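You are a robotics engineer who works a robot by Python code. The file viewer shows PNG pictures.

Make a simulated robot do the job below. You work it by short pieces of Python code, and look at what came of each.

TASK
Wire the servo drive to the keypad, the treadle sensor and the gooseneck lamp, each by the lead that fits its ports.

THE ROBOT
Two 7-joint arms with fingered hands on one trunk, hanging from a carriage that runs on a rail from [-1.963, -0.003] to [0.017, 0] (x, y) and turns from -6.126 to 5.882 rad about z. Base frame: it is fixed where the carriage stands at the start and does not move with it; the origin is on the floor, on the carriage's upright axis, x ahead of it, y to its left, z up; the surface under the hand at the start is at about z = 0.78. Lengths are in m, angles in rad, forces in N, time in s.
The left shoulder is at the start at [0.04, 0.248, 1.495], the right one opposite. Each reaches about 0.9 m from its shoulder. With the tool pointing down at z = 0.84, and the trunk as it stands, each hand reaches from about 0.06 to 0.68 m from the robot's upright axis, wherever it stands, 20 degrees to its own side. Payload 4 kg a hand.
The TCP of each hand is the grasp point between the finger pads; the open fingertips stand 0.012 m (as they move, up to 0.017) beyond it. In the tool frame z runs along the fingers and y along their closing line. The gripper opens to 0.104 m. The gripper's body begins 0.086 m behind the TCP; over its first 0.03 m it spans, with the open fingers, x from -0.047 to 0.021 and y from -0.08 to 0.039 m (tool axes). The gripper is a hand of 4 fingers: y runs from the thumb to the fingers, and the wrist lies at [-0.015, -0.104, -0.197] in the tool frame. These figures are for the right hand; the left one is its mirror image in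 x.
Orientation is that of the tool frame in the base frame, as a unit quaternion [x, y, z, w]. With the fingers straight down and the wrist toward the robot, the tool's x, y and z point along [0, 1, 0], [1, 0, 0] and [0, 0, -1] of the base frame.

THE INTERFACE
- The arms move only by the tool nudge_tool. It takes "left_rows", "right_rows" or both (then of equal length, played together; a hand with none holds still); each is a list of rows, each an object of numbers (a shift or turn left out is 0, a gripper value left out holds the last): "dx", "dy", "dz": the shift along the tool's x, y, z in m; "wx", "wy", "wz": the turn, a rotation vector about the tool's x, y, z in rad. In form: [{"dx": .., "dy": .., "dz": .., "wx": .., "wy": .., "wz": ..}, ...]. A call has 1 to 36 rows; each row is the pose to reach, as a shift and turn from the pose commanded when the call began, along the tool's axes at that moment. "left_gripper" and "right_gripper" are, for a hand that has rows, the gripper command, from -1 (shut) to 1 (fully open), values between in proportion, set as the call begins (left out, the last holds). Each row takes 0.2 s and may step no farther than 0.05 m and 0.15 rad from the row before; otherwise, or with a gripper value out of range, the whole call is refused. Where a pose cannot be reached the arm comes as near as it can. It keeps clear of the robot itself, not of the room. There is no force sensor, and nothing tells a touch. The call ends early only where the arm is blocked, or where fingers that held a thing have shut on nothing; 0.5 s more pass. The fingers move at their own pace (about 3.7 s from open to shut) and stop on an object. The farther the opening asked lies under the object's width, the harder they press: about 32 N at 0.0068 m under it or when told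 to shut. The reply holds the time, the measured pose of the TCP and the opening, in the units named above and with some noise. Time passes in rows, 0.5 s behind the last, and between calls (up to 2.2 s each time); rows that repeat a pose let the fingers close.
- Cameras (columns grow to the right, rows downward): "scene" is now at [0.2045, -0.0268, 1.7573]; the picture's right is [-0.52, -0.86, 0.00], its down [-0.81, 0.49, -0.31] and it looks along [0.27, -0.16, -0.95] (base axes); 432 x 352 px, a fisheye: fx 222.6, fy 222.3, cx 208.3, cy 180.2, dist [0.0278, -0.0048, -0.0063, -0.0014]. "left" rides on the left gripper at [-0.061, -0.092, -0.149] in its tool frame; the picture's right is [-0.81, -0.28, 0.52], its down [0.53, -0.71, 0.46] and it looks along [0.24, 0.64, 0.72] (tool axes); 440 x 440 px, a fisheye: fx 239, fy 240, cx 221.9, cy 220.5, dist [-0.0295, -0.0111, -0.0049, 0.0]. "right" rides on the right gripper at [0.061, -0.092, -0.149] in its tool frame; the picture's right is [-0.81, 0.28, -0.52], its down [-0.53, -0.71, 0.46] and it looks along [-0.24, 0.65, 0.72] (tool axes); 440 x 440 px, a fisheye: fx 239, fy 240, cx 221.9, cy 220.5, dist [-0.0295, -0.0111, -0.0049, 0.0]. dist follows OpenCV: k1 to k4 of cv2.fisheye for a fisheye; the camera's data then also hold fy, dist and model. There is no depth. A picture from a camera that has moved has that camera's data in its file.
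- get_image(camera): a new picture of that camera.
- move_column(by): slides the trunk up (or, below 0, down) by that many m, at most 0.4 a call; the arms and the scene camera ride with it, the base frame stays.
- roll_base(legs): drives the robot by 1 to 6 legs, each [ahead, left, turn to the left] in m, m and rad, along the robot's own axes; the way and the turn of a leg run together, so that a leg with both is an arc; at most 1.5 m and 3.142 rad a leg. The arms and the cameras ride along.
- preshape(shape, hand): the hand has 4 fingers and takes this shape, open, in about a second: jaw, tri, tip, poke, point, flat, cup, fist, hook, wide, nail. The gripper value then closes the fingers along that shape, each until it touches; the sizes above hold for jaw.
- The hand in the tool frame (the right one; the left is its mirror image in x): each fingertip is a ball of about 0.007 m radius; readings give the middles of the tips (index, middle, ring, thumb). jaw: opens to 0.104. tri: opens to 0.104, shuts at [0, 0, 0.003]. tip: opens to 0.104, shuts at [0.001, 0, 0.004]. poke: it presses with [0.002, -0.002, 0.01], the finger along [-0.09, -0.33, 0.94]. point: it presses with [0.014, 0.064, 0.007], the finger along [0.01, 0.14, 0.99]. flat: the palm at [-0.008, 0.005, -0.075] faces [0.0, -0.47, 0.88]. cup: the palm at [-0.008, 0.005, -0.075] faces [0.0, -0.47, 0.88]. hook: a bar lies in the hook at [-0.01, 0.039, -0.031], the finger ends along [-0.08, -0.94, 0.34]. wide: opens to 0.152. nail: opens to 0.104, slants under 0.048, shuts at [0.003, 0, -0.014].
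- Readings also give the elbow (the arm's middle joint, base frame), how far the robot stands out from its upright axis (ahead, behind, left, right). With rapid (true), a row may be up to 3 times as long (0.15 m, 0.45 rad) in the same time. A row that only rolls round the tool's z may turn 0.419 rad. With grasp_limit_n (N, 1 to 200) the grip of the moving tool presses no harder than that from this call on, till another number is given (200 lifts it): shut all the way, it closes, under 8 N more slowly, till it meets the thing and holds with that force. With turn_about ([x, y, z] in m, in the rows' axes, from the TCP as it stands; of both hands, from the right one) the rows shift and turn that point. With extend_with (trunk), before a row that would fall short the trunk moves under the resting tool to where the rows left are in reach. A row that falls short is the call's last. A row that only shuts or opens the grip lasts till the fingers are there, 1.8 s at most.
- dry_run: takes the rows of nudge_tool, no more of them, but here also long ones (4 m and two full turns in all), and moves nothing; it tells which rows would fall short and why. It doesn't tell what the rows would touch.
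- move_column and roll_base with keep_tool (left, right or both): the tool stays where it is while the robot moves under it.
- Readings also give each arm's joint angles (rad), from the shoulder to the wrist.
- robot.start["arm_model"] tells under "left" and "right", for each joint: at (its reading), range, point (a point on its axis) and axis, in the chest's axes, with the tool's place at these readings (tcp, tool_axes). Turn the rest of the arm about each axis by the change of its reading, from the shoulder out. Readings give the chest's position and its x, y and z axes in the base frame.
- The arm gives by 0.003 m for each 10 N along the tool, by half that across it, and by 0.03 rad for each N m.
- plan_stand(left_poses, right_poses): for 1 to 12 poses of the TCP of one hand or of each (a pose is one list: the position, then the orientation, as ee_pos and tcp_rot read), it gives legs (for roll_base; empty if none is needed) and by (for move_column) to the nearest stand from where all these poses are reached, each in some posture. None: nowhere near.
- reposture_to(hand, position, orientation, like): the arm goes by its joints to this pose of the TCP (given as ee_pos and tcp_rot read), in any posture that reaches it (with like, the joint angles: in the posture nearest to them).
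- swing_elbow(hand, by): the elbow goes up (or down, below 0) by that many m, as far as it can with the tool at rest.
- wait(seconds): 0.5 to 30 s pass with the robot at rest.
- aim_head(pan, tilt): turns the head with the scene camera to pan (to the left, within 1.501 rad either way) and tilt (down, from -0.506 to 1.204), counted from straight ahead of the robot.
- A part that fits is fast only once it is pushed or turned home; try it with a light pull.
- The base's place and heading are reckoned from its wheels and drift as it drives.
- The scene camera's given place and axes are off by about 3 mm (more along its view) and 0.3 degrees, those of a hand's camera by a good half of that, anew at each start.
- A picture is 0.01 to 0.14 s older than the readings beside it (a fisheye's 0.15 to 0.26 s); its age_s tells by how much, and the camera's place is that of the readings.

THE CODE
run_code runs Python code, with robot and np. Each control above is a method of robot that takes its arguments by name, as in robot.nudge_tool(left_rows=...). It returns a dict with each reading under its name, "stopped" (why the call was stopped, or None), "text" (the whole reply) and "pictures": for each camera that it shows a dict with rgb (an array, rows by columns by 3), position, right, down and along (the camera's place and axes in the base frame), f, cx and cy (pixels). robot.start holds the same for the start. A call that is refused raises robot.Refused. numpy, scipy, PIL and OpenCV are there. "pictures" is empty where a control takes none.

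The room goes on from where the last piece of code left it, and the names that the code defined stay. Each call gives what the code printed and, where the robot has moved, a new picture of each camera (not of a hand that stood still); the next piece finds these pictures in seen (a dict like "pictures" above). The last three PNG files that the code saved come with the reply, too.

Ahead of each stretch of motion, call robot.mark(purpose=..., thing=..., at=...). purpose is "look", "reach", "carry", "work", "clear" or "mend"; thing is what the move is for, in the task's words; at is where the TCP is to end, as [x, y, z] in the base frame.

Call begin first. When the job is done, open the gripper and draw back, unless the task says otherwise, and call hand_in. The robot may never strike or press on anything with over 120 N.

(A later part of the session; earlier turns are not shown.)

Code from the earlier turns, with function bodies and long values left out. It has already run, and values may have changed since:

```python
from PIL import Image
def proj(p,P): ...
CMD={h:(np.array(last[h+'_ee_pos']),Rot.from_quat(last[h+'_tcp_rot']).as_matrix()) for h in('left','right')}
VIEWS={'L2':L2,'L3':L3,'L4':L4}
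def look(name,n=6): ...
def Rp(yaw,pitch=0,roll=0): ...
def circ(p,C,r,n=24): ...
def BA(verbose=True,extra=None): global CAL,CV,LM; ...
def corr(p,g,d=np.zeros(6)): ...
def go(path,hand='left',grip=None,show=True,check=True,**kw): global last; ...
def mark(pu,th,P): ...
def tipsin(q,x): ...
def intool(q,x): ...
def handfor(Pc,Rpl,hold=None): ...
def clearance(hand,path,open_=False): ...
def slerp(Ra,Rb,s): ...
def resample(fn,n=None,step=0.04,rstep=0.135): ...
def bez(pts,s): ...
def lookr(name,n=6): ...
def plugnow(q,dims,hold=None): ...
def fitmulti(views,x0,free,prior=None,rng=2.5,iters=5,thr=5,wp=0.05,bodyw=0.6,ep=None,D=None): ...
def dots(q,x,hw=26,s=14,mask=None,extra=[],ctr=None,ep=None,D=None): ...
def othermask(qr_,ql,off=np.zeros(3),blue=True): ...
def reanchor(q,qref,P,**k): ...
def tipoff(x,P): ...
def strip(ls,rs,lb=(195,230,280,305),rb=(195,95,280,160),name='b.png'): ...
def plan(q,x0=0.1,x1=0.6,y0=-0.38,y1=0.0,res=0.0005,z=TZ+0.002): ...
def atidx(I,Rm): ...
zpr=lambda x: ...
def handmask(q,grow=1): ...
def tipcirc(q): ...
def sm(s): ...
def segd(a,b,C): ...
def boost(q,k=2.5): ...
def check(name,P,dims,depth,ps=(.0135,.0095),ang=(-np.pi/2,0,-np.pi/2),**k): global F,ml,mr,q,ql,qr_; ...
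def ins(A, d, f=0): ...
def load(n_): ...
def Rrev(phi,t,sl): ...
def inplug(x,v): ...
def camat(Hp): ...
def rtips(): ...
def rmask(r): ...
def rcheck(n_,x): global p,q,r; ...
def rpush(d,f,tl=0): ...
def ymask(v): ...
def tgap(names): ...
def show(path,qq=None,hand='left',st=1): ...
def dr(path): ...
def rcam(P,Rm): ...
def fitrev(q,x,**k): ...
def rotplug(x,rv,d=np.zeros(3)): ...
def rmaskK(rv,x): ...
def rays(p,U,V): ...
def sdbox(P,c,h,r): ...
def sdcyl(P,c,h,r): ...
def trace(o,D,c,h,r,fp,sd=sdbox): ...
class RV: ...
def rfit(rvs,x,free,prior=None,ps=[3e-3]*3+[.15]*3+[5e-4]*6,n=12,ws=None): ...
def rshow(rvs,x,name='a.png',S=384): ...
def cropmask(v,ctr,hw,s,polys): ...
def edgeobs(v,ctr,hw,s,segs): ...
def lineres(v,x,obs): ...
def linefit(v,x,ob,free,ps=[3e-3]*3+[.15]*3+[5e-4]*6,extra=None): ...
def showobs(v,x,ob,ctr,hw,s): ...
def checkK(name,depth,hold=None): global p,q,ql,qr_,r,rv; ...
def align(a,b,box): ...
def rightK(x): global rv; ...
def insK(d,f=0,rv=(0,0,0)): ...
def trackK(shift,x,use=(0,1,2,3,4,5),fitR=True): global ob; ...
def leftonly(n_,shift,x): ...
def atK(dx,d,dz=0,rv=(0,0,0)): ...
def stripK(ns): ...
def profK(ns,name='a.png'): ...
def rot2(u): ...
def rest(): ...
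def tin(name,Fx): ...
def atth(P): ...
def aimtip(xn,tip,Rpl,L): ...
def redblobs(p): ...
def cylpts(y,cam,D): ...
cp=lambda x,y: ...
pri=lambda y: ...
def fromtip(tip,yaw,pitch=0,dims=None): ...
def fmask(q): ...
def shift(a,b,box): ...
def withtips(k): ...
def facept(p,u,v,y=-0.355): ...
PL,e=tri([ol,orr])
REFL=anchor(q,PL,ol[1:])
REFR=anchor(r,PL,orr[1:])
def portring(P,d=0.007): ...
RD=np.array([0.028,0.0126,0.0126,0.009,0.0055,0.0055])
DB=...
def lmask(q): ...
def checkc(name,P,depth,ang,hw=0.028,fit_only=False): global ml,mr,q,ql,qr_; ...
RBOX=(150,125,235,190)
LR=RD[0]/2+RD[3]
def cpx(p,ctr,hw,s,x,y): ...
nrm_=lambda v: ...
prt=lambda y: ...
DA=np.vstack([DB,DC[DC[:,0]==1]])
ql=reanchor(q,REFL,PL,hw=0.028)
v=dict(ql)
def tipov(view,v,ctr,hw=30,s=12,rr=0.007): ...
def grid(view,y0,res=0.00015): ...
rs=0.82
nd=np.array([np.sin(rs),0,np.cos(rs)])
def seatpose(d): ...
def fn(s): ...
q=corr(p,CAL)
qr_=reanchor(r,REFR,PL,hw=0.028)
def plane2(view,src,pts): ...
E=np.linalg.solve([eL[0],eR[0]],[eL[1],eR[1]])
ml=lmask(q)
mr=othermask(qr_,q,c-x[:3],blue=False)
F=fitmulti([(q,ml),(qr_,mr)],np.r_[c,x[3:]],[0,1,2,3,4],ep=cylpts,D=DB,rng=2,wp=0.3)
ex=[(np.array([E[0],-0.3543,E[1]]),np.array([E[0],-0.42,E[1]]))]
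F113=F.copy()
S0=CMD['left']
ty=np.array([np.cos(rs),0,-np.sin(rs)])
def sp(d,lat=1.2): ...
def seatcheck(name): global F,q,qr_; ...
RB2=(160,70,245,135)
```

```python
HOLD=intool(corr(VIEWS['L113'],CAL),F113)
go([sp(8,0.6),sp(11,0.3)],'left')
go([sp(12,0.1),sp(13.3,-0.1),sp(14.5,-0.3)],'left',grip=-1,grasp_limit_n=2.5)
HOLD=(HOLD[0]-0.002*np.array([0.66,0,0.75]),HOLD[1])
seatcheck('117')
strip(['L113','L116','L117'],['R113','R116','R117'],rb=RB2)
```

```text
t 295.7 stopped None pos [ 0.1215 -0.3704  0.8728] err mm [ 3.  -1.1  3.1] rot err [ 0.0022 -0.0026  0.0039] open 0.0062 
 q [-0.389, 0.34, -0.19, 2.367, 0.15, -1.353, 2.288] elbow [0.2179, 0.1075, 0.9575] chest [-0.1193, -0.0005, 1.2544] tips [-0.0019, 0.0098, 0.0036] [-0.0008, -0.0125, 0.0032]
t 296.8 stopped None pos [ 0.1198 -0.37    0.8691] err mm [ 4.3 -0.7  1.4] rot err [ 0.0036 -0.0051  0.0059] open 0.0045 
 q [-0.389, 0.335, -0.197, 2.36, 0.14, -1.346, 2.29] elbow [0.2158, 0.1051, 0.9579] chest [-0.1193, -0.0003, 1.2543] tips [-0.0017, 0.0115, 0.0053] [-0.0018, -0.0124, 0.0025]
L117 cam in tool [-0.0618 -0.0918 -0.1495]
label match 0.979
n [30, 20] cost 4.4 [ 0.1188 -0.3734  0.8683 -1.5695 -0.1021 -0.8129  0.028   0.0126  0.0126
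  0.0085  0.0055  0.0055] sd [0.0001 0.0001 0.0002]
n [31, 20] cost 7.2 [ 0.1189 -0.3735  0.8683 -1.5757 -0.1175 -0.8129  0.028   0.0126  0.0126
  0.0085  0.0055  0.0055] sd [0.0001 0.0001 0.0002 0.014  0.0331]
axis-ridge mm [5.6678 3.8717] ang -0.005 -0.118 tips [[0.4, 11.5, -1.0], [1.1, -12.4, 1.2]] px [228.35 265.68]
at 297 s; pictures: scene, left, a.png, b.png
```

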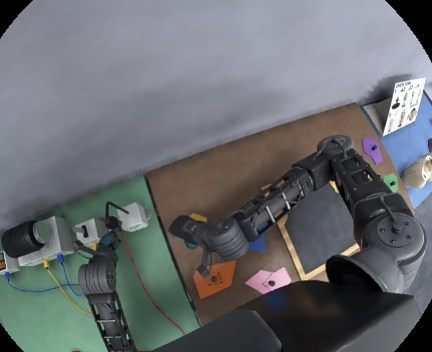

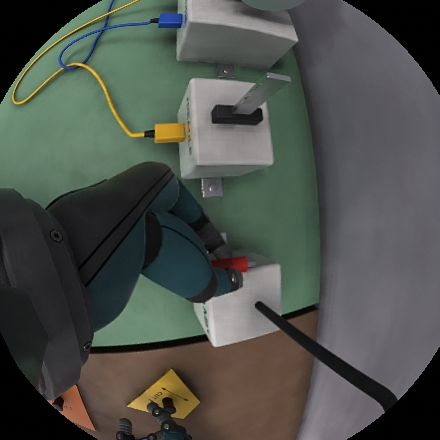

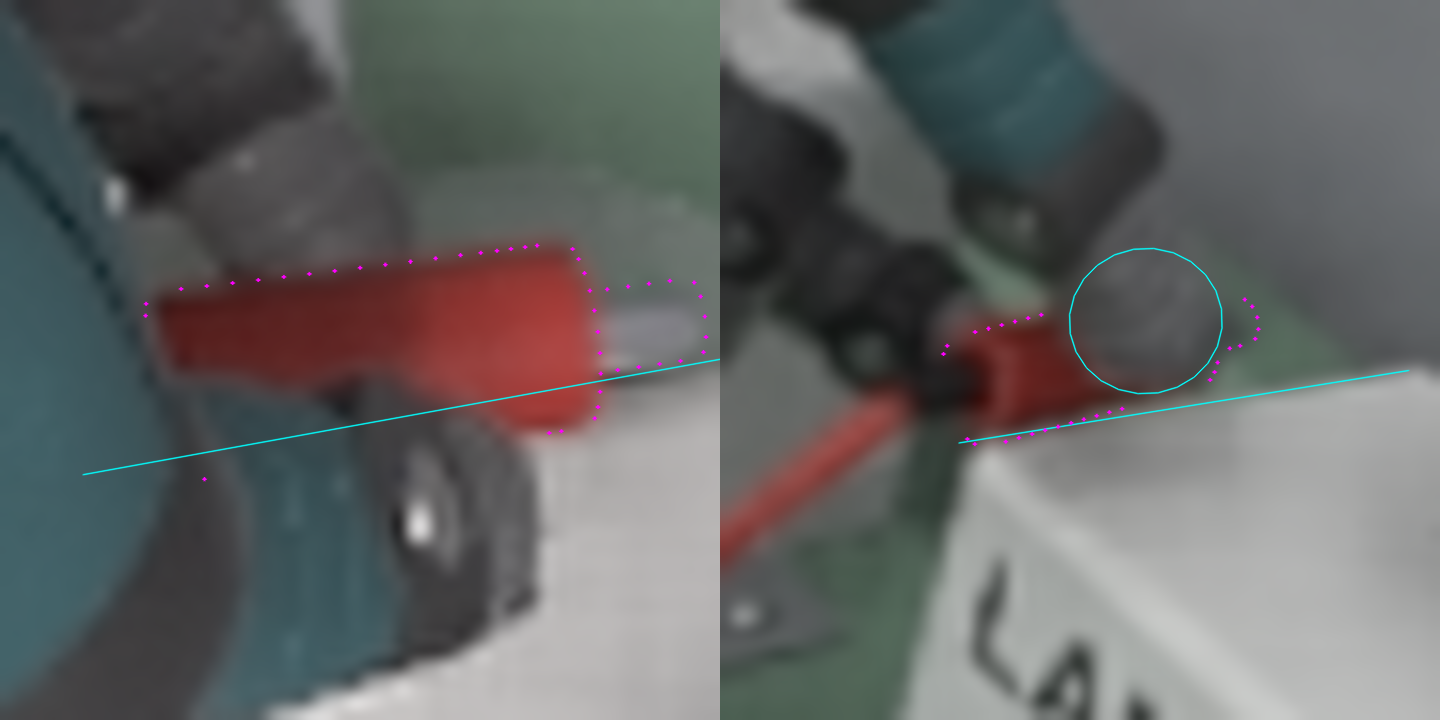

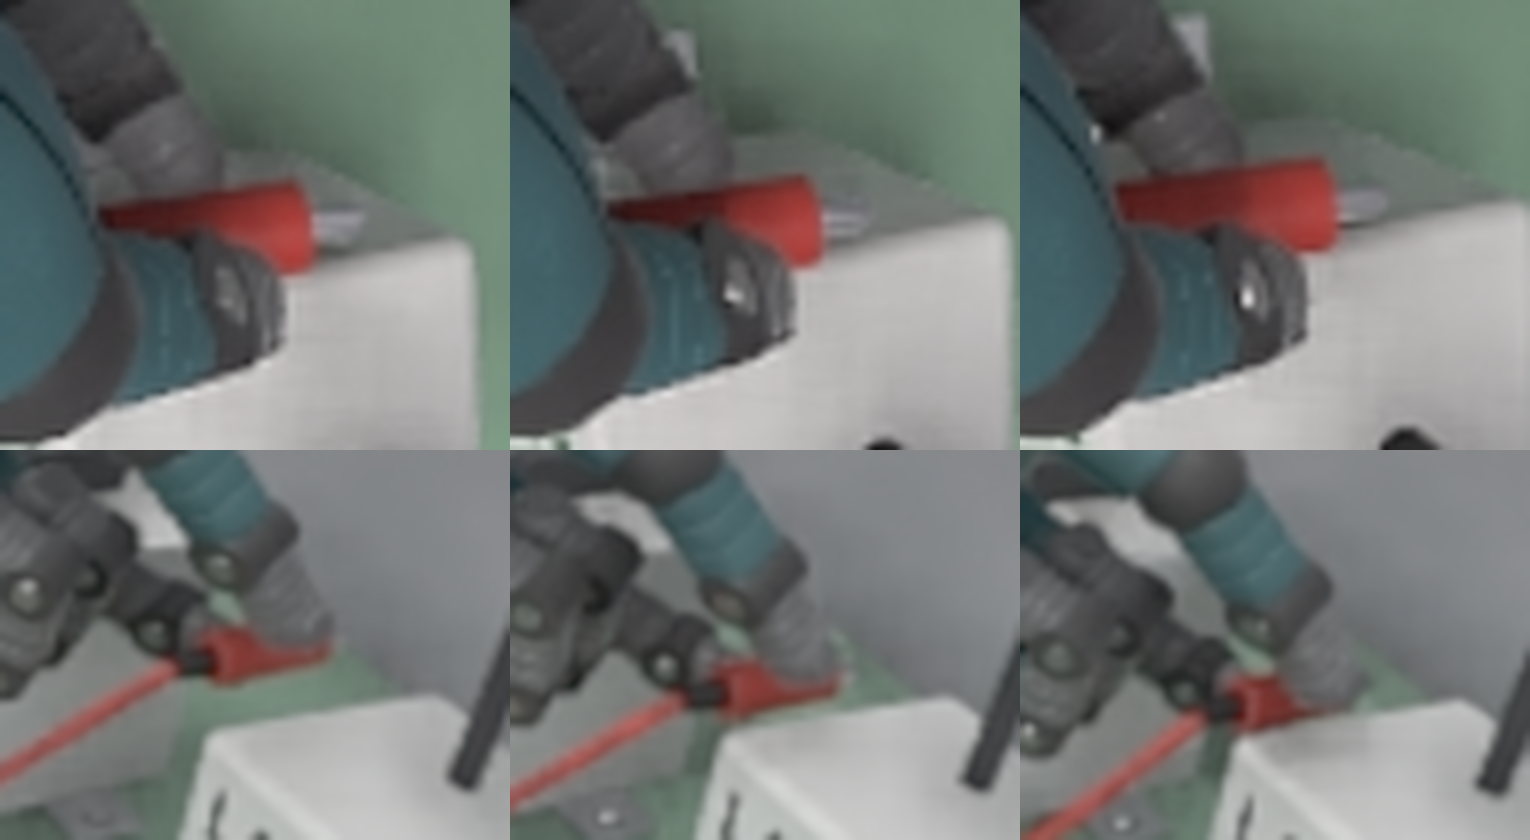

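```python
HOLD=intool(q,F); F117=F.copy()
go([sp(13.5,-0.2),sp(12,0),sp(9,0),sp(6,0)],'left',grip=-1,grasp_limit_n=11)
HOLD=(HOLD[0]+0.0008*np.array([0.66,0,0.75]),HOLD[1])
seatcheck('118')
strip(['L113','L117','L118'],['R113','R117','R118'],rb=RB2)
```

```text
t 298.1 stopped None pos [ 0.1222 -0.3693  0.8738] err mm [ 0.2 -0.   0.5] rot err [ 0.0022 -0.0026  0.0039] open 0.0044 
 q [-0.387, 0.34, -0.183, 2.368, 0.159, -1.358, 2.283] elbow [0.2172, 0.1037, 0.9584] chest [-0.1198, -0.0004, 1.2543] tips [-0.0012, 0.0105, 0.0046] [-0.0008, -0.0135, 0.0039]
L118 cam in tool [-0.0612 -0.0915 -0.1477]
label match 0.964
n [31, 11] cost 8.1 [ 0.12   -0.372   0.874  -1.5789 -0.1166 -0.8146  0.028   0.0126  0.0126
  0.0085  0.0055  0.0055] sd [0.0001 0.0002 0.0003]
n [31, 12] cost 5.7 [ 0.1199 -0.372   0.8742 -1.5843 -0.0015 -0.8146  0.028   0.0126  0.0126
  0.0085  0.0055  0.0055] sd [0.0001 0.0002 0.0003 0.0151 0.0392]
axis-ridge mm [6.6968 9.7342] ang -0.014 -0.002 tips [[1.7, 12.6, -1.9], [1.2, -11.4, -1.6]] px [228.09 267.34]
at 298 s; pictures: scene, left, a.png, b.png
```

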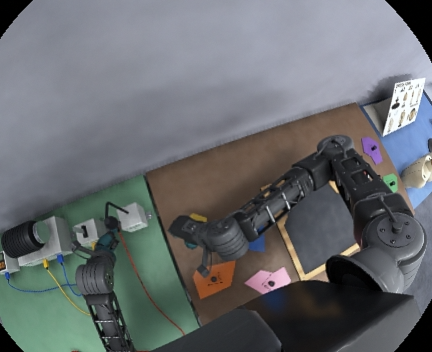

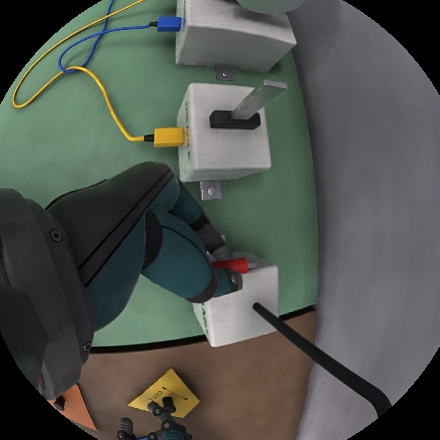

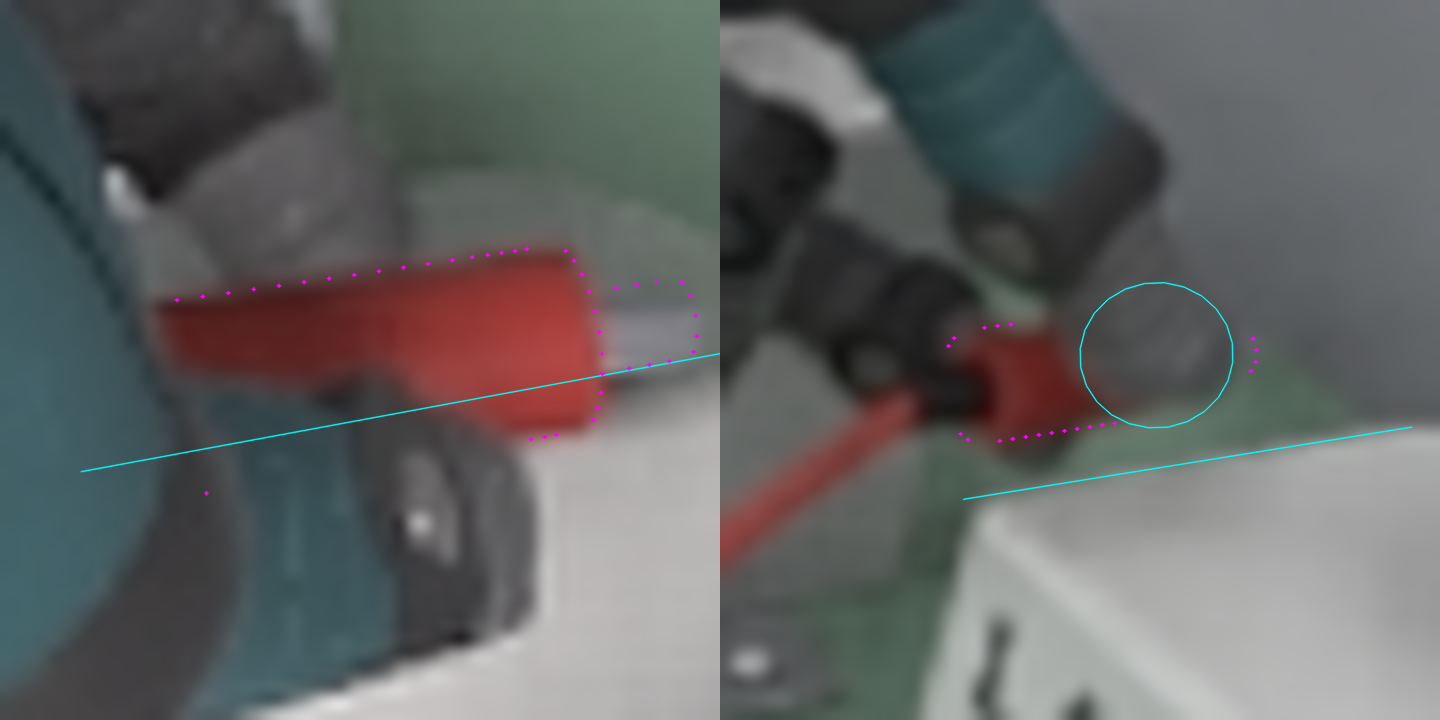

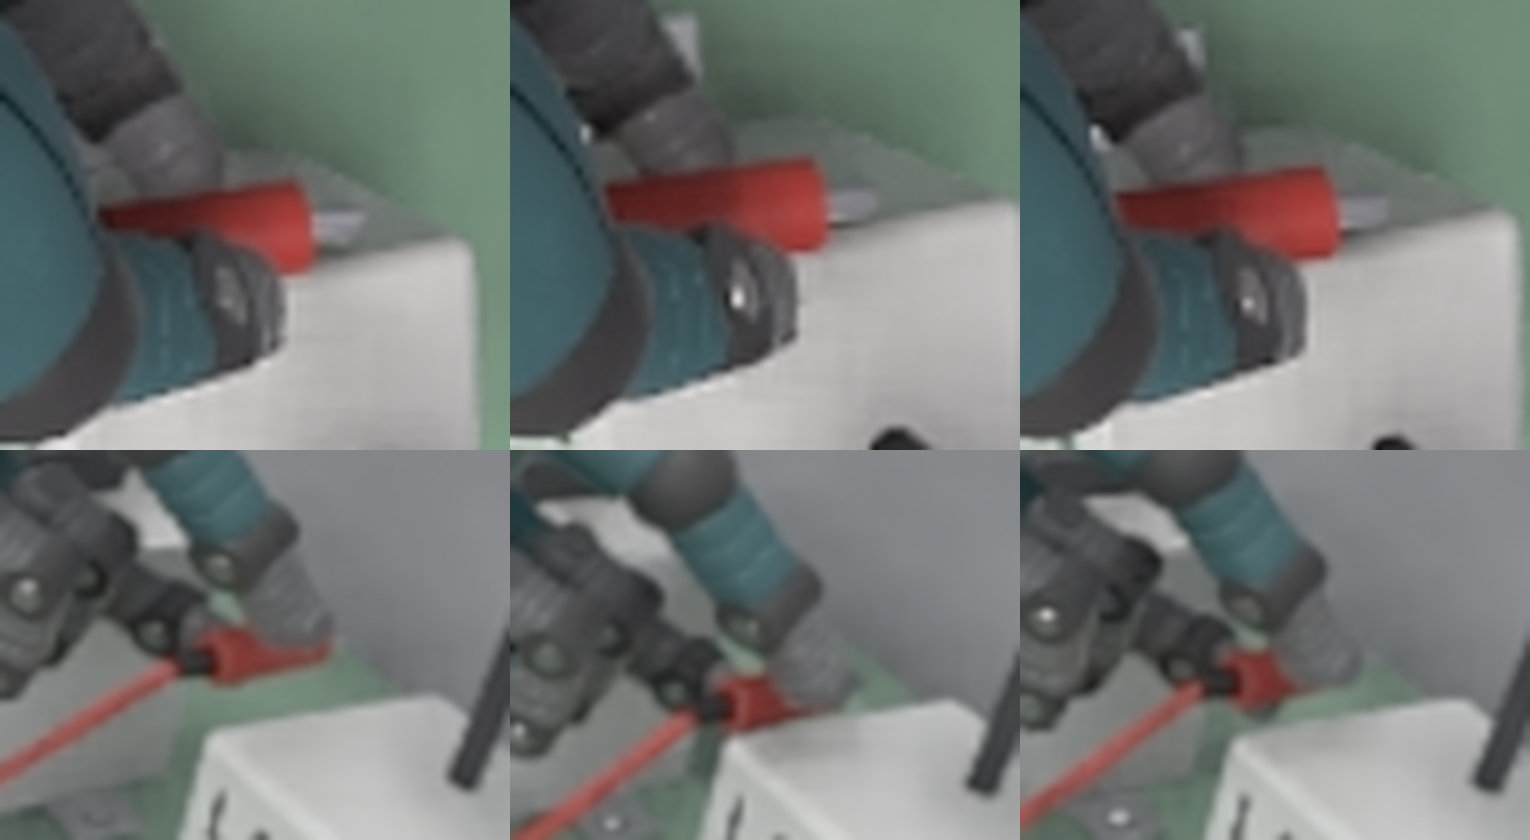

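```python
HOLD=intool(q,F); F118=F.copy()
P0,R0=CMD['left']; c1=P0+R0@HOLD[0]; RLa=Rp(-np.pi/2,0,-1.3); cst=PL+[0,LR+0.011,0.002]
T1=handfor(cst,RLa)
def fn(s):
    c=bez([c1,c1+[0.008,0.055,0.008],[0.10,-0.295,0.85],cst+[0,0.02,0.004],cst],s); Rm=slerp(R0,T1[1],sm((s-0.15)/0.7)); return (c-Rm@HOLD[0],Rm)
pl=resample(fn,step=0.014,rstep=0.1)
tipd=[np.linalg.norm((lambda t:t-np.clip(t,[0.044,-0.425,0.78],[0.114,-0.3543,0.8655]))(P+Rm@(HOLD[0]+HOLD[1][:,0]*LR))) for P,Rm in pl]; print(len(pl),np.round(tipd,3),clearance('left',pl))
assert min(tipd)>0.008
mark('carry','red lead plug to the gooseneck lamp',T1[0])
go(pl,'left',grip=-1,grasp_limit_n=16)
F,F2=checkc('119',PL,-0.011,(-np.pi/2,0,-1.3))
strip(['L118','L119'],['R118','R119'],rb=RBOX)
```

```text
10 [0.012 0.011 0.008 0.009 0.018 0.023 0.026 0.026 0.022 0.011] {'lamp': 0.006, 'neck': 0.01, 'head': 0.032, 'treadle': 0.029, 'table': 0.012}
t 300.6 stopped None pos [ 0.0819 -0.3199  0.8279] err mm [ 1.9 -1.2  1.7] rot err [ 0.004  -0.0017 -0.0018] open 0.0049 
 q [-0.621, 0.367, -0.073, 2.262, 0.684, -0.991, 2.208] elbow [0.2202, 0.1723, 0.9921] chest [-0.1187, -0.0009, 1.2545] tips [-0.0012, 0.0105, 0.0046] [-0.0009, -0.0112, 0.0026]
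L119 cam in tool [-0.0613 -0.0916 -0.1501]
label match 0.973
label match 0.982
n [30, 23] cost 11.3 [ 0.081  -0.3238  0.8295 -1.5708  0.     -1.3     0.028   0.0126  0.0126
  0.0085  0.0055  0.0055] sd [0.0002 0.0001 0.0002]
n [31, 27] cost 9.1 [ 0.081  -0.3239  0.8293 -1.5569 -0.0691 -1.3     0.028   0.0126  0.0126
  0.0085  0.0055  0.0055] sd [0.0002 0.0001 0.0002 0.0158 0.0182]
tip-port mm [2.33 8.   3.52] [2.67 7.94 4.88] angles [ 0.014 -0.069] TCP by label [ 3.  -2.4  2.6] tips [[0.2, 11.5, -1.0], [0.4, -10.2, 0.4]]
at 301 s; pictures: scene, left, a.png, b.png
```

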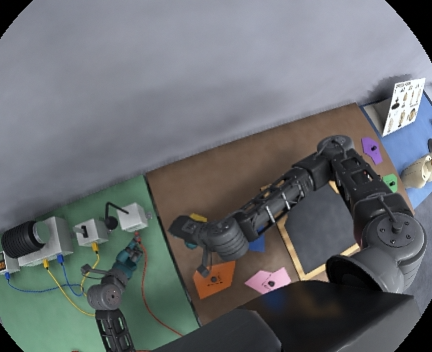

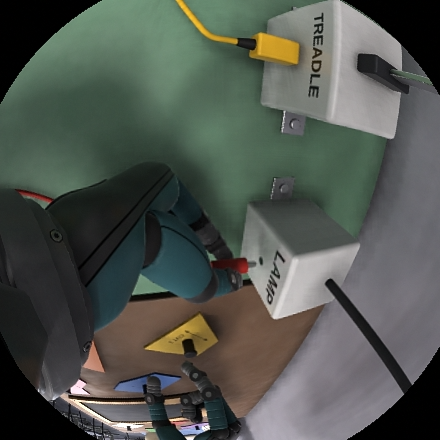

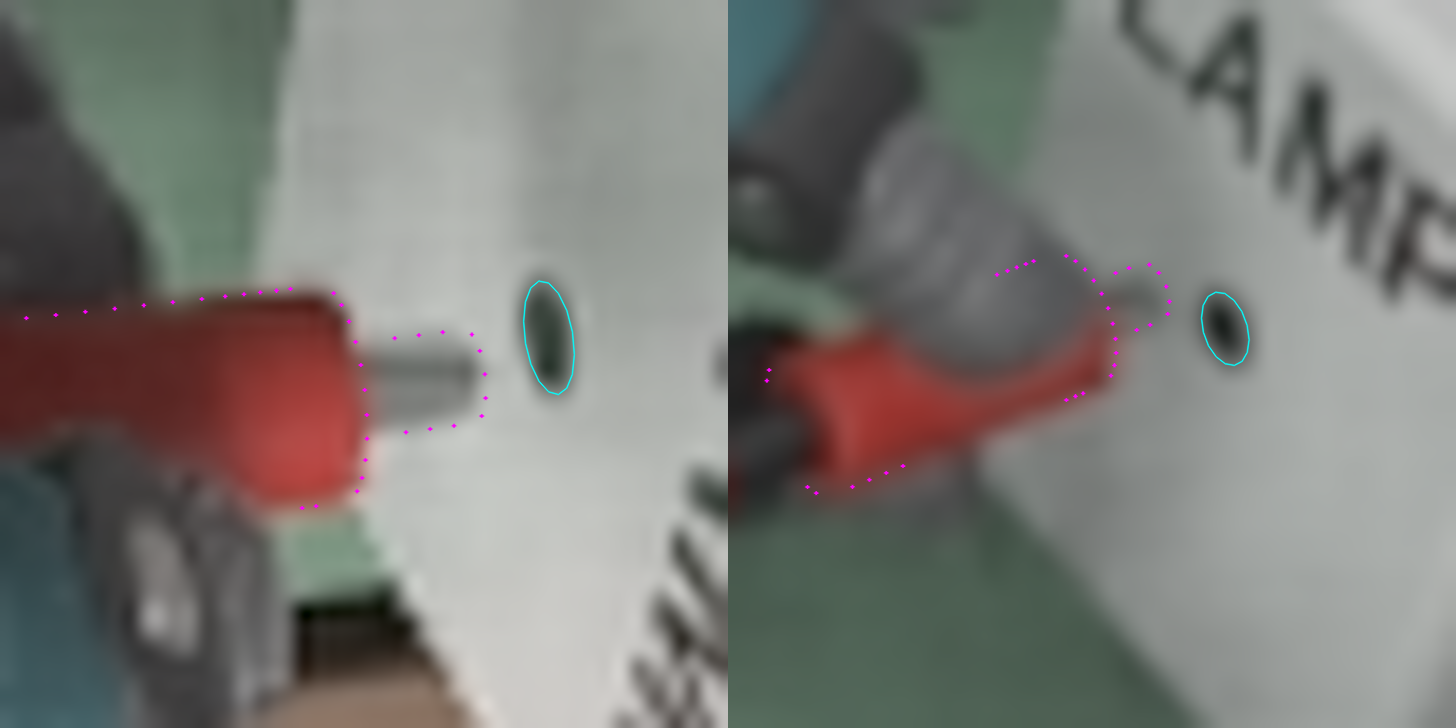

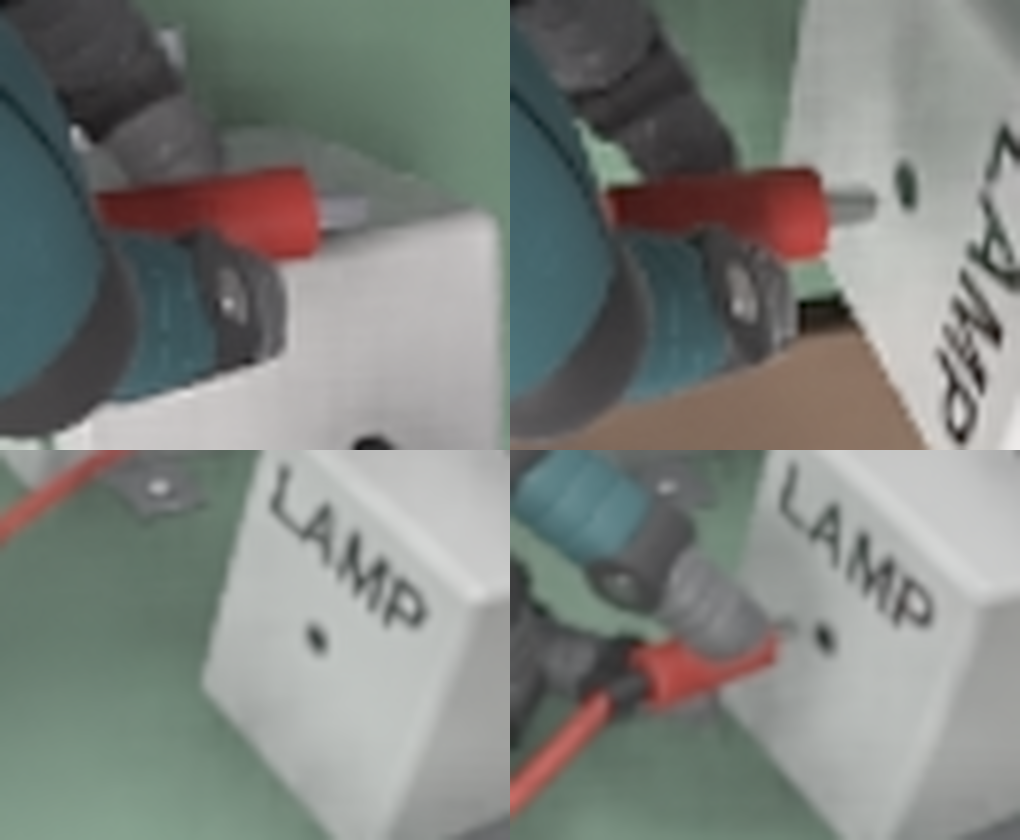

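```python
def checkc(name,P,x0=None,hw=0.028,fit_only=False,sethold=True):
    global ql,qr_,q,ml,mr,v,HOLD
    if not fit_only: look('L'+name,10); lookr('R'+name,10)
    q=corr(VIEWS['L'+name],CAL); r_=VIEWS['R'+name]
    ql=reanchor(q,REFL,P,hw=hw); qr_=reanchor(r_,REFR,P,hw=hw)
    v=dict(ql); v['T']=q['T']+ql['position']-q['position']
    x=plugnow(v,RD) if x0 is None else x0
    ml=lmask(q); mr=othermask(qr_,v,blue=False)
    F=fitmulti([(ql,ml),(qr_,mr)],x,[0,1,2],ep=cylpts,D=DB)
    F2=fitmulti([(ql,ml),(qr_,mr)],F,[0,1,2,3,4],ep=cylpts,D=DB,wp=0.7,rng=1.6)
    print('tip-port mm',tipoff(F,P),tipoff(F2,P),'angles',(F2[3:5]-[-np.pi/2,0]).round(3),'TCP by label',((v['T']-VIEWS['L'+name]['cmd'][0])*1000).round(1),'tips',tipsin(v,F2).round(1).tolist())
    Image.fromarray(np.hstack([dots(ql,F2,mask=ml,extra=portring(P),ctr=P+[0,.012,0],ep=cylpts,D=DA),dots(qr_,F2,mask=mr,extra=portring(P),ctr=P+[0,.015,0],ep=cylpts,D=DA)])).save('a.png')
    if sethold: HOLD=intool(v,F2)
    return F,F2
F,F2=checkc('119',PL,F2,fit_only=True); F119=F2.copy()
RLa=Rp(-np.pi/2,0,F2[5])
T1=aimtip(F2,PL+[0,0.002,0],RLa,LR); print((T1[0]-CMD['left'][0])*1000)
A0=CMD['left']
go([(A0[0]+(T1[0]-A0[0])*np.array([min(1,s*1.2),s,min(1,s*1.2)]),slerp(A0[1],T1[1],min(1,s*1.25))) for s in(0.4,0.75,1)],'left')
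F,F2=checkc('120',PL)
```

```text
label match 0.973
label match 0.982
n [31, 33] cost 6.6 [ 0.0809 -0.324   0.8291 -1.5569 -0.0691 -1.3     0.028   0.0126  0.0126
  0.0085  0.0055  0.0055] sd [0.0001 0.0001 0.0001]
n [31, 33] cost 7.8 [ 0.0809 -0.324   0.8291 -1.5682 -0.0567 -1.3     0.028   0.0126  0.0126
  0.0085  0.0055  0.0055] sd [0.0001 0.0001 0.0001 0.0135 0.0156]
tip-port mm [2.51 7.9  4.66] [2.27 7.86 4.42] angles [ 0.003 -0.057] TCP by label [ 3.  -2.4  2.6] tips [[0.2, 11.4, -0.8], [0.3, -10.4, 0.5]]
[-2.2003 -5.8231 -2.9805]
t 301.7 stopped None pos [ 0.079  -0.3251  0.8238] err mm [ 1.2 -0.6  0.6] rot err [ 0.0041 -0.0053 -0.0024] open 0.0038 
 q [-0.571, 0.36, -0.089, 2.248, 0.661, -1.07, 2.255] elbow [0.2168, 0.1591, 0.9799] chest [-0.1186, -0.001, 1.2545] tips [-0.0012, 0.0105, 0.0046] [-0.0028, -0.0114, 0.0038]
L120 cam in tool [-0.0623 -0.0914 -0.1472]
label match 0.953
label match 0.96
n [28, 22] cost 4.6 [ 0.0786 -0.3282  0.8245 -1.568  -0.0009 -1.2982  0.028   0.0126  0.0126
  0.0085  0.0055  0.0055] sd [0.0001 0.0001 0.0002]
n [28, 21] cost 3.3 [ 0.0785 -0.3282  0.8245 -1.5577  0.0027 -1.2982  0.028   0.0126  0.0126
  0.0085  0.0055  0.0055] sd [0.0001 0.0001 0.0002 0.0169 0.0199]
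tip-port mm [-0.07  3.59 -1.46] [ 0.14  3.6  -1.51] angles [0.013 0.003] TCP by label [ 1.2 -1.6 -0.6] tips [[1.0, 12.7, -2.8], [3.2, -9.2, -1.1]]
at 302 s; pictures: scene, left, a.png
```

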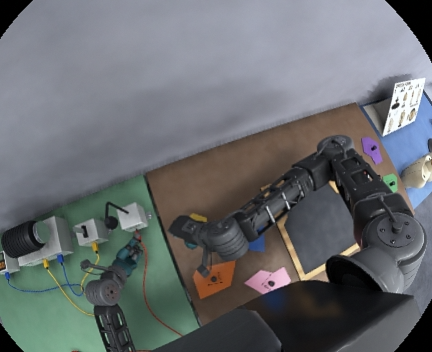

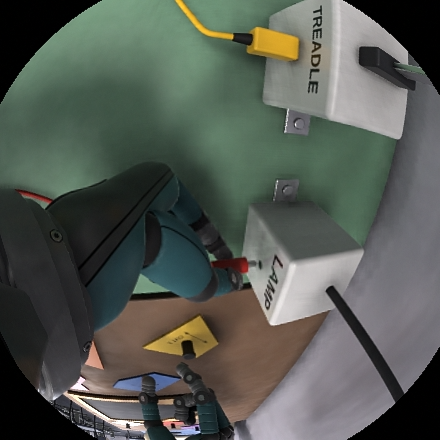

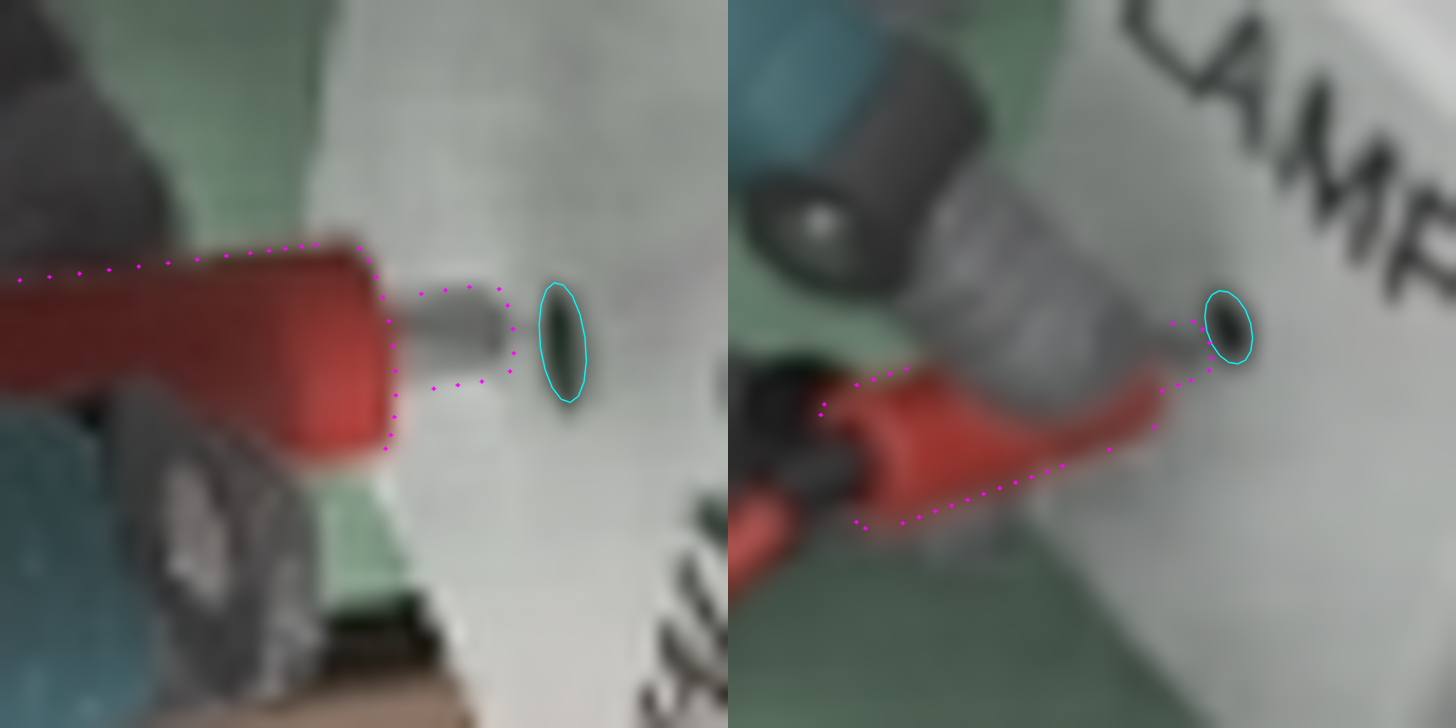

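```python
A0=CMD['left']
go([(A0[0]+[-0.0001,-0.0024,0.0016],A0[1])],'left')
F,F2=checkc('121',PL)
strip(['L119','L120','L121'],['R119','R120','R121'],rb=RBOX)
```

```text
t 302.1 stopped None pos [ 0.0786 -0.3271  0.8265] err mm [ 0.9 -0.2  1.7] rot err [ 0.0031 -0.0034 -0.0006] open 0.0038 
 q [-0.564, 0.358, -0.091, 2.251, 0.66, -1.077, 2.26] elbow [0.2196, 0.1554, 0.9819] chest [-0.1186, -0.001, 1.2545] tips [-0.0012, 0.0105, 0.0046] [-0.0028, -0.0114, 0.0038]
L121 cam in tool [-0.0612 -0.0909 -0.1491]
label match 0.955
label match 0.947
n [29, 28] cost 4.1 [ 0.0782 -0.3293  0.8247 -1.5571  0.002  -1.3019  0.028   0.0126  0.0126
  0.0085  0.0055  0.0055] sd [0.0001 0.0001 0.0001]
n [29, 29] cost 5.9 [ 0.0783 -0.3293  0.8247 -1.5648  0.0216 -1.3019  0.028   0.0126  0.0126
  0.0085  0.0055  0.0055] sd [0.0001 0.0001 0.0001 0.0136 0.0162]
tip-port mm [-0.14  2.52 -1.31] [-0.3   2.53 -1.7 ] angles [0.006 0.022] TCP by label [ 2.3  0.5 -0.4] tips [[0.5, 11.5, -1.1], [2.3, -10.4, 0.6]]
at 302 s; pictures: scene, a.png, b.png
```

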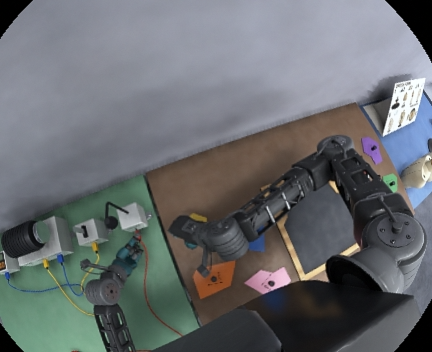

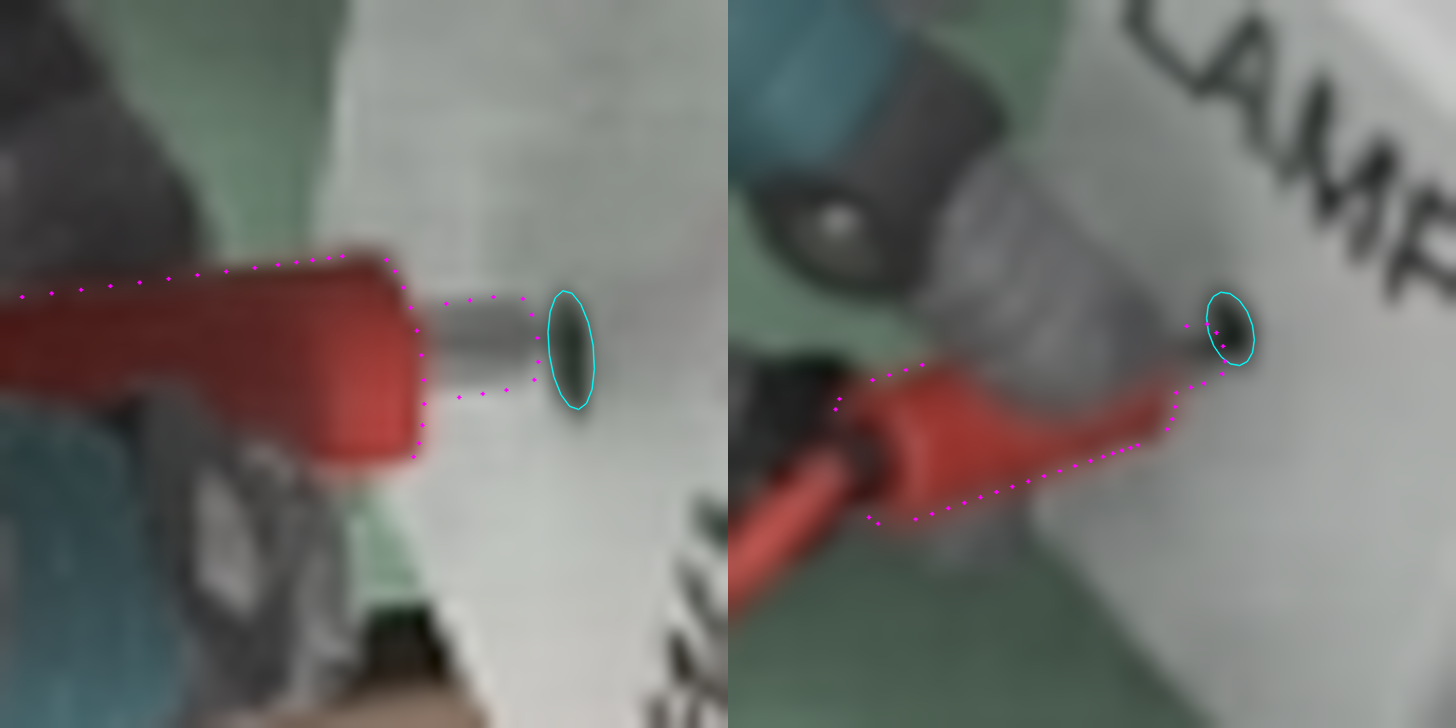

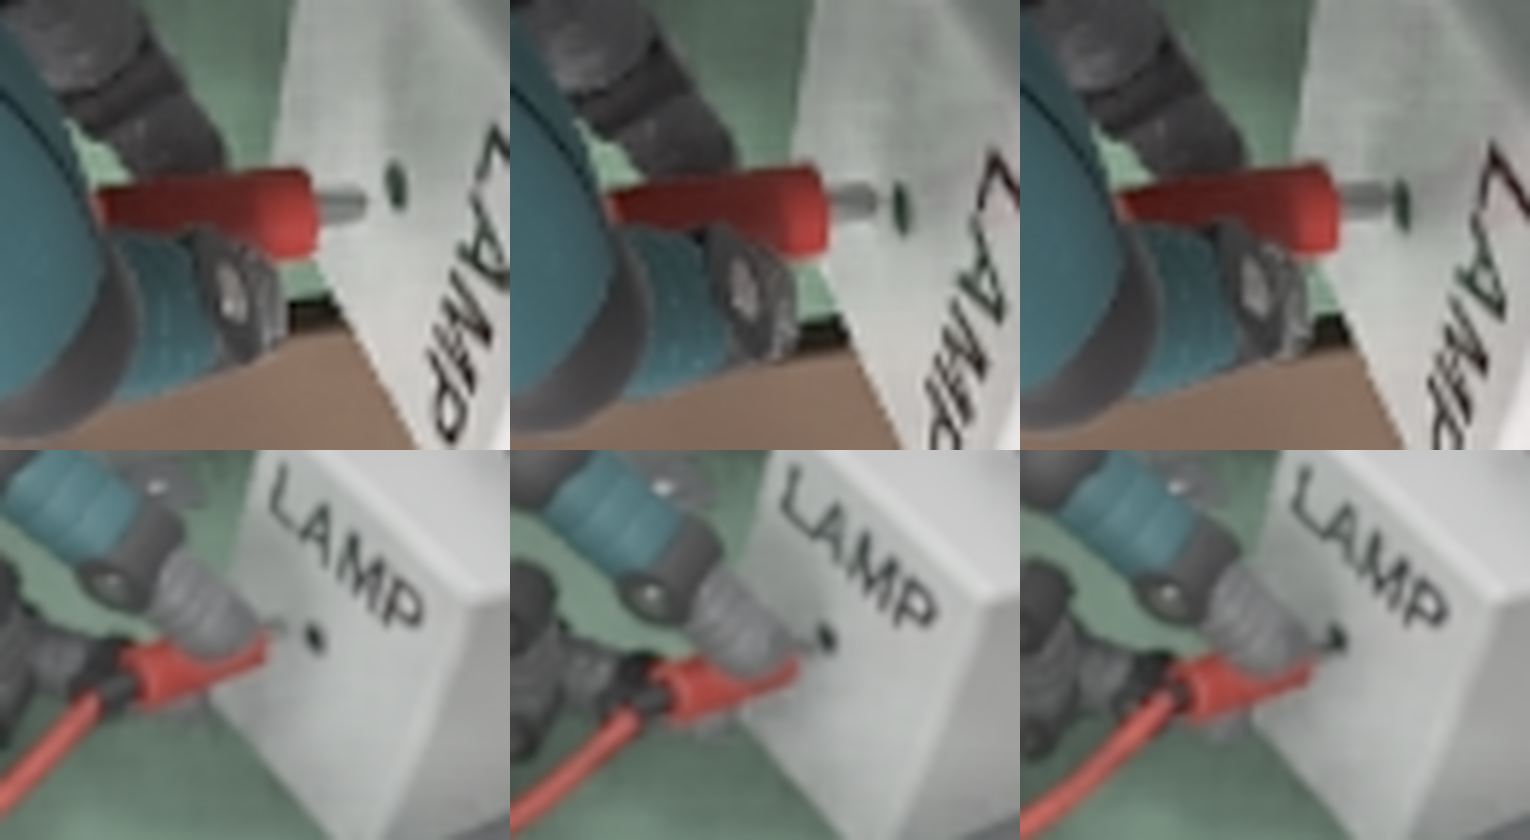

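```python
last=robot.wait(seconds=0.5); print(last['t'],last['left_ee_pos'],last['left_opening'])
F,F2=checkc('122',PL)
strip(['L120','L121','L122'],['R120','R121','R122'],rb=RBOX)
```

```text
302.6 [0.0786, -0.3269, 0.8263] 0.0038
L122 cam in tool [-0.0612 -0.091  -0.1491]
label match 0.95
label match 0.94
n [29, 29] cost 6.7 [ 0.0778 -0.331   0.8264 -1.5649  0.0218 -1.3019  0.028   0.0126  0.0126
  0.0085  0.0055  0.0055] sd [0.0001 0.0001 0.0001]
n [28, 29] cost 4.1 [ 0.0778 -0.331   0.8265 -1.5359  0.0178 -1.3019  0.028   0.0126  0.0126
  0.0085  0.0055  0.0055] sd [0.0001 0.0001 0.0001 0.0132 0.016 ]
tip-port mm [-0.77  0.86 -0.02] [-0.15  0.85  0.11] angles [0.035 0.018] TCP by label [ 1.7 -1.2  1.2] tips [[0.5, 11.6, -1.3], [2.2, -10.3, 0.3]]
at 303 s; pictures: scene, a.png, b.png
```

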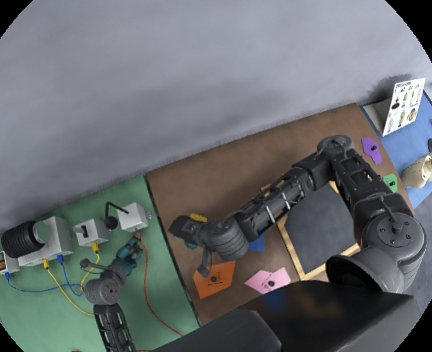

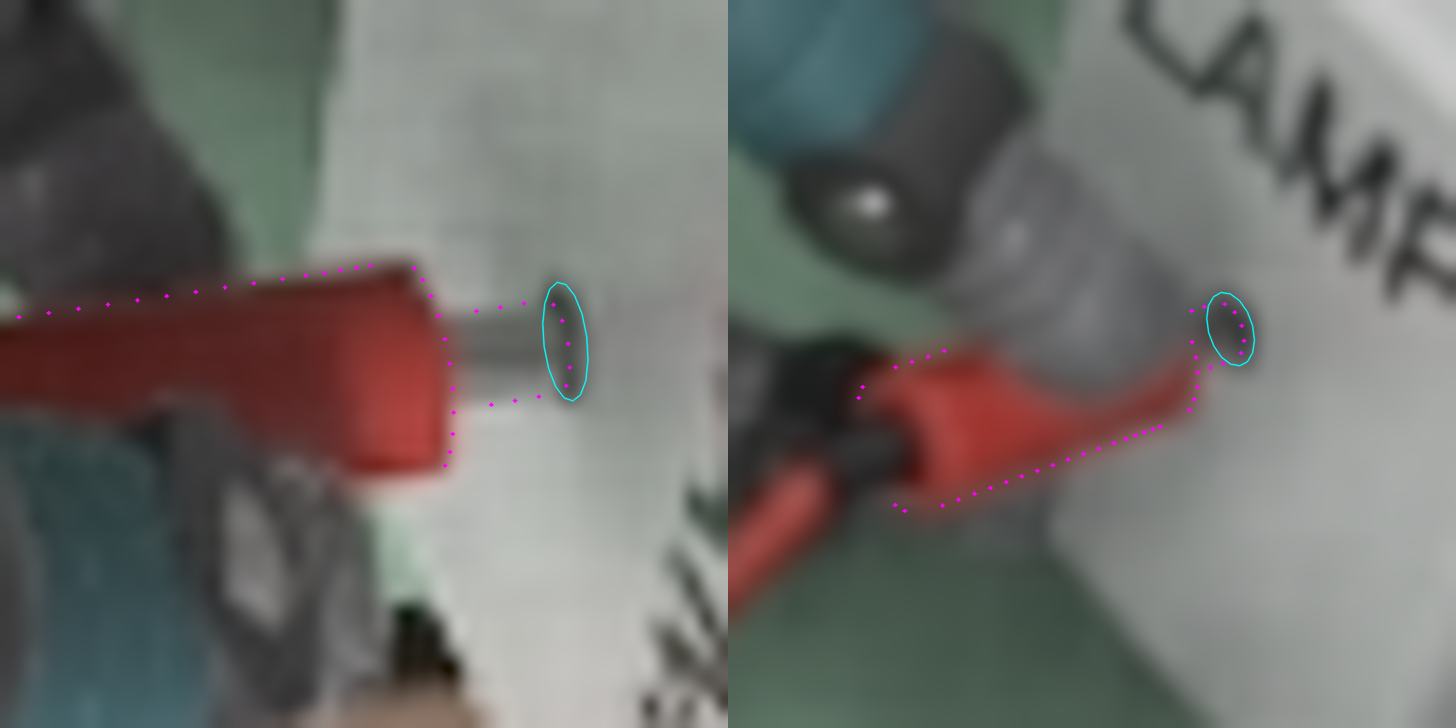

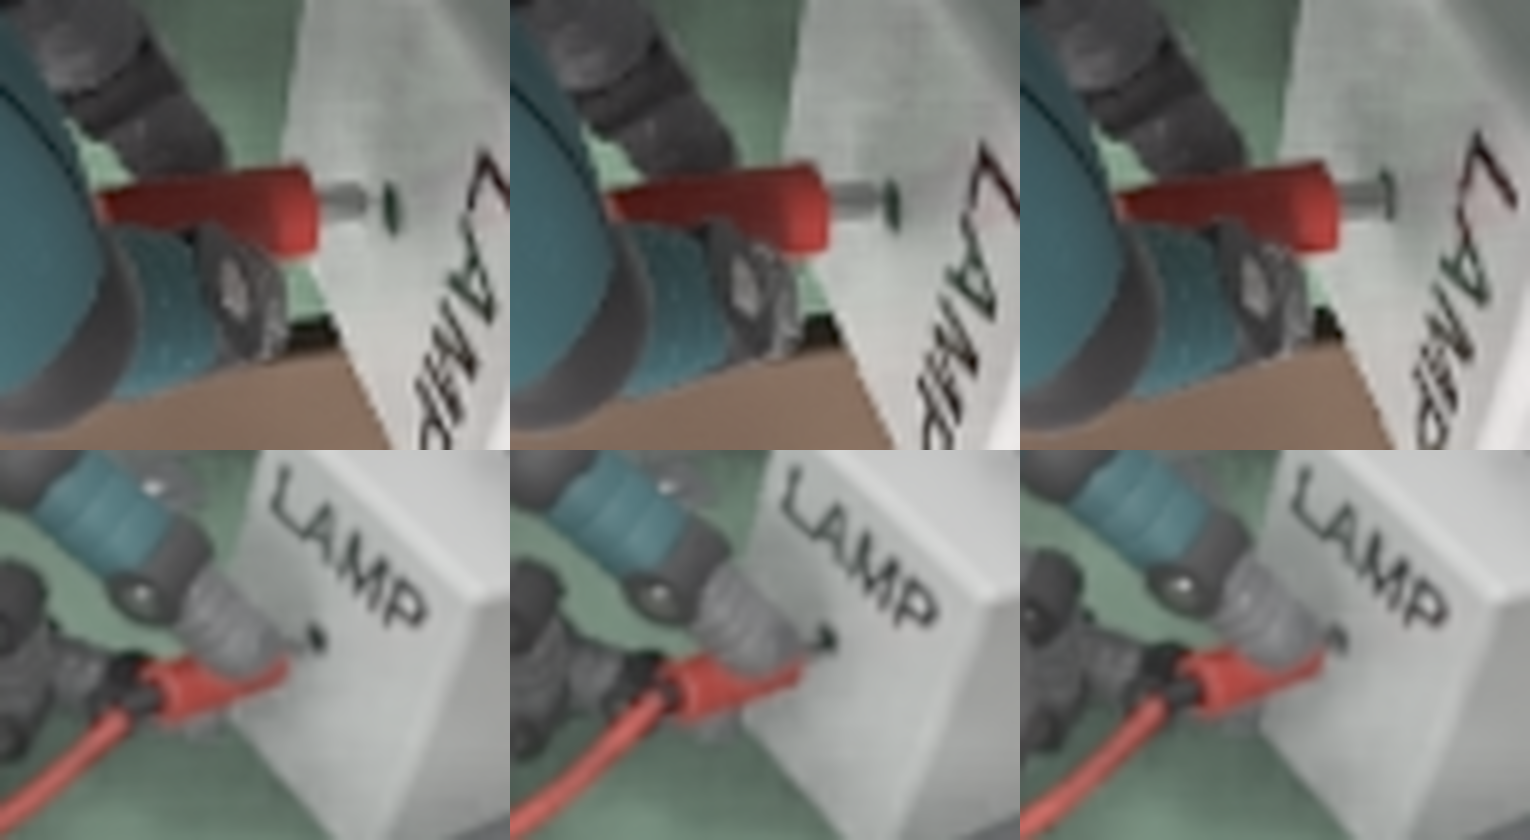

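```python
A=(CMD['left'][0]+[0.0004,-0.00085,-0.0001],CMD['left'][1]); F122=F2.copy()
mark('work','red lead plug into the gooseneck lamp',atK(0,8.5)[0])
go([atK(0,0.4),atK(0,1.8),atK(0,2.6),atK(0,2.7)],'left')
F,F2=checkc('123',PL)
strip(['L122','L123'],['R122','R123'],rb=RBOX)
```

```text
t 303.9 stopped None pos [ 0.079  -0.3295  0.8246] err mm [ 0.9  0.9 -0.1] rot err [ 0.0027 -0.0046 -0.002 ] open 0.0049 
 q [-0.552, 0.356, -0.094, 2.241, 0.661, -1.079, 2.258] elbow [0.2195, 0.1535, 0.9789] chest [-0.1186, -0.0006, 1.2545] tips [-0.0015, 0.0102, 0.0042] [-0.0013, -0.0121, 0.0025]
L123 cam in tool [-0.0621 -0.091  -0.1491]
label match 0.932
label match 0.938
n [30, 30] cost 14.3 [ 0.0783 -0.3328  0.8257 -1.5375  0.0186 -1.2994  0.028   0.0126  0.0126
  0.0085  0.0055  0.0055] sd [0.0001 0.0001 0.0001]
n [29, 30] cost 7.0 [ 0.0785 -0.3329  0.8255 -1.5694 -0.0151 -1.2994  0.028   0.0126  0.0126
  0.0085  0.0055  0.0055] sd [0.0001 0.0001 0.0001 0.0135 0.0159]
tip-port mm [ 0.37 -1.   -0.7 ] [-0.16 -1.06 -0.16] angles [ 0.001 -0.015] TCP by label [ 2.  -0.5 -0.3] tips [[1.0, 11.8, -1.0], [1.7, -10.5, 0.1]]
at 304 s; pictures: scene, a.png, b.png
```

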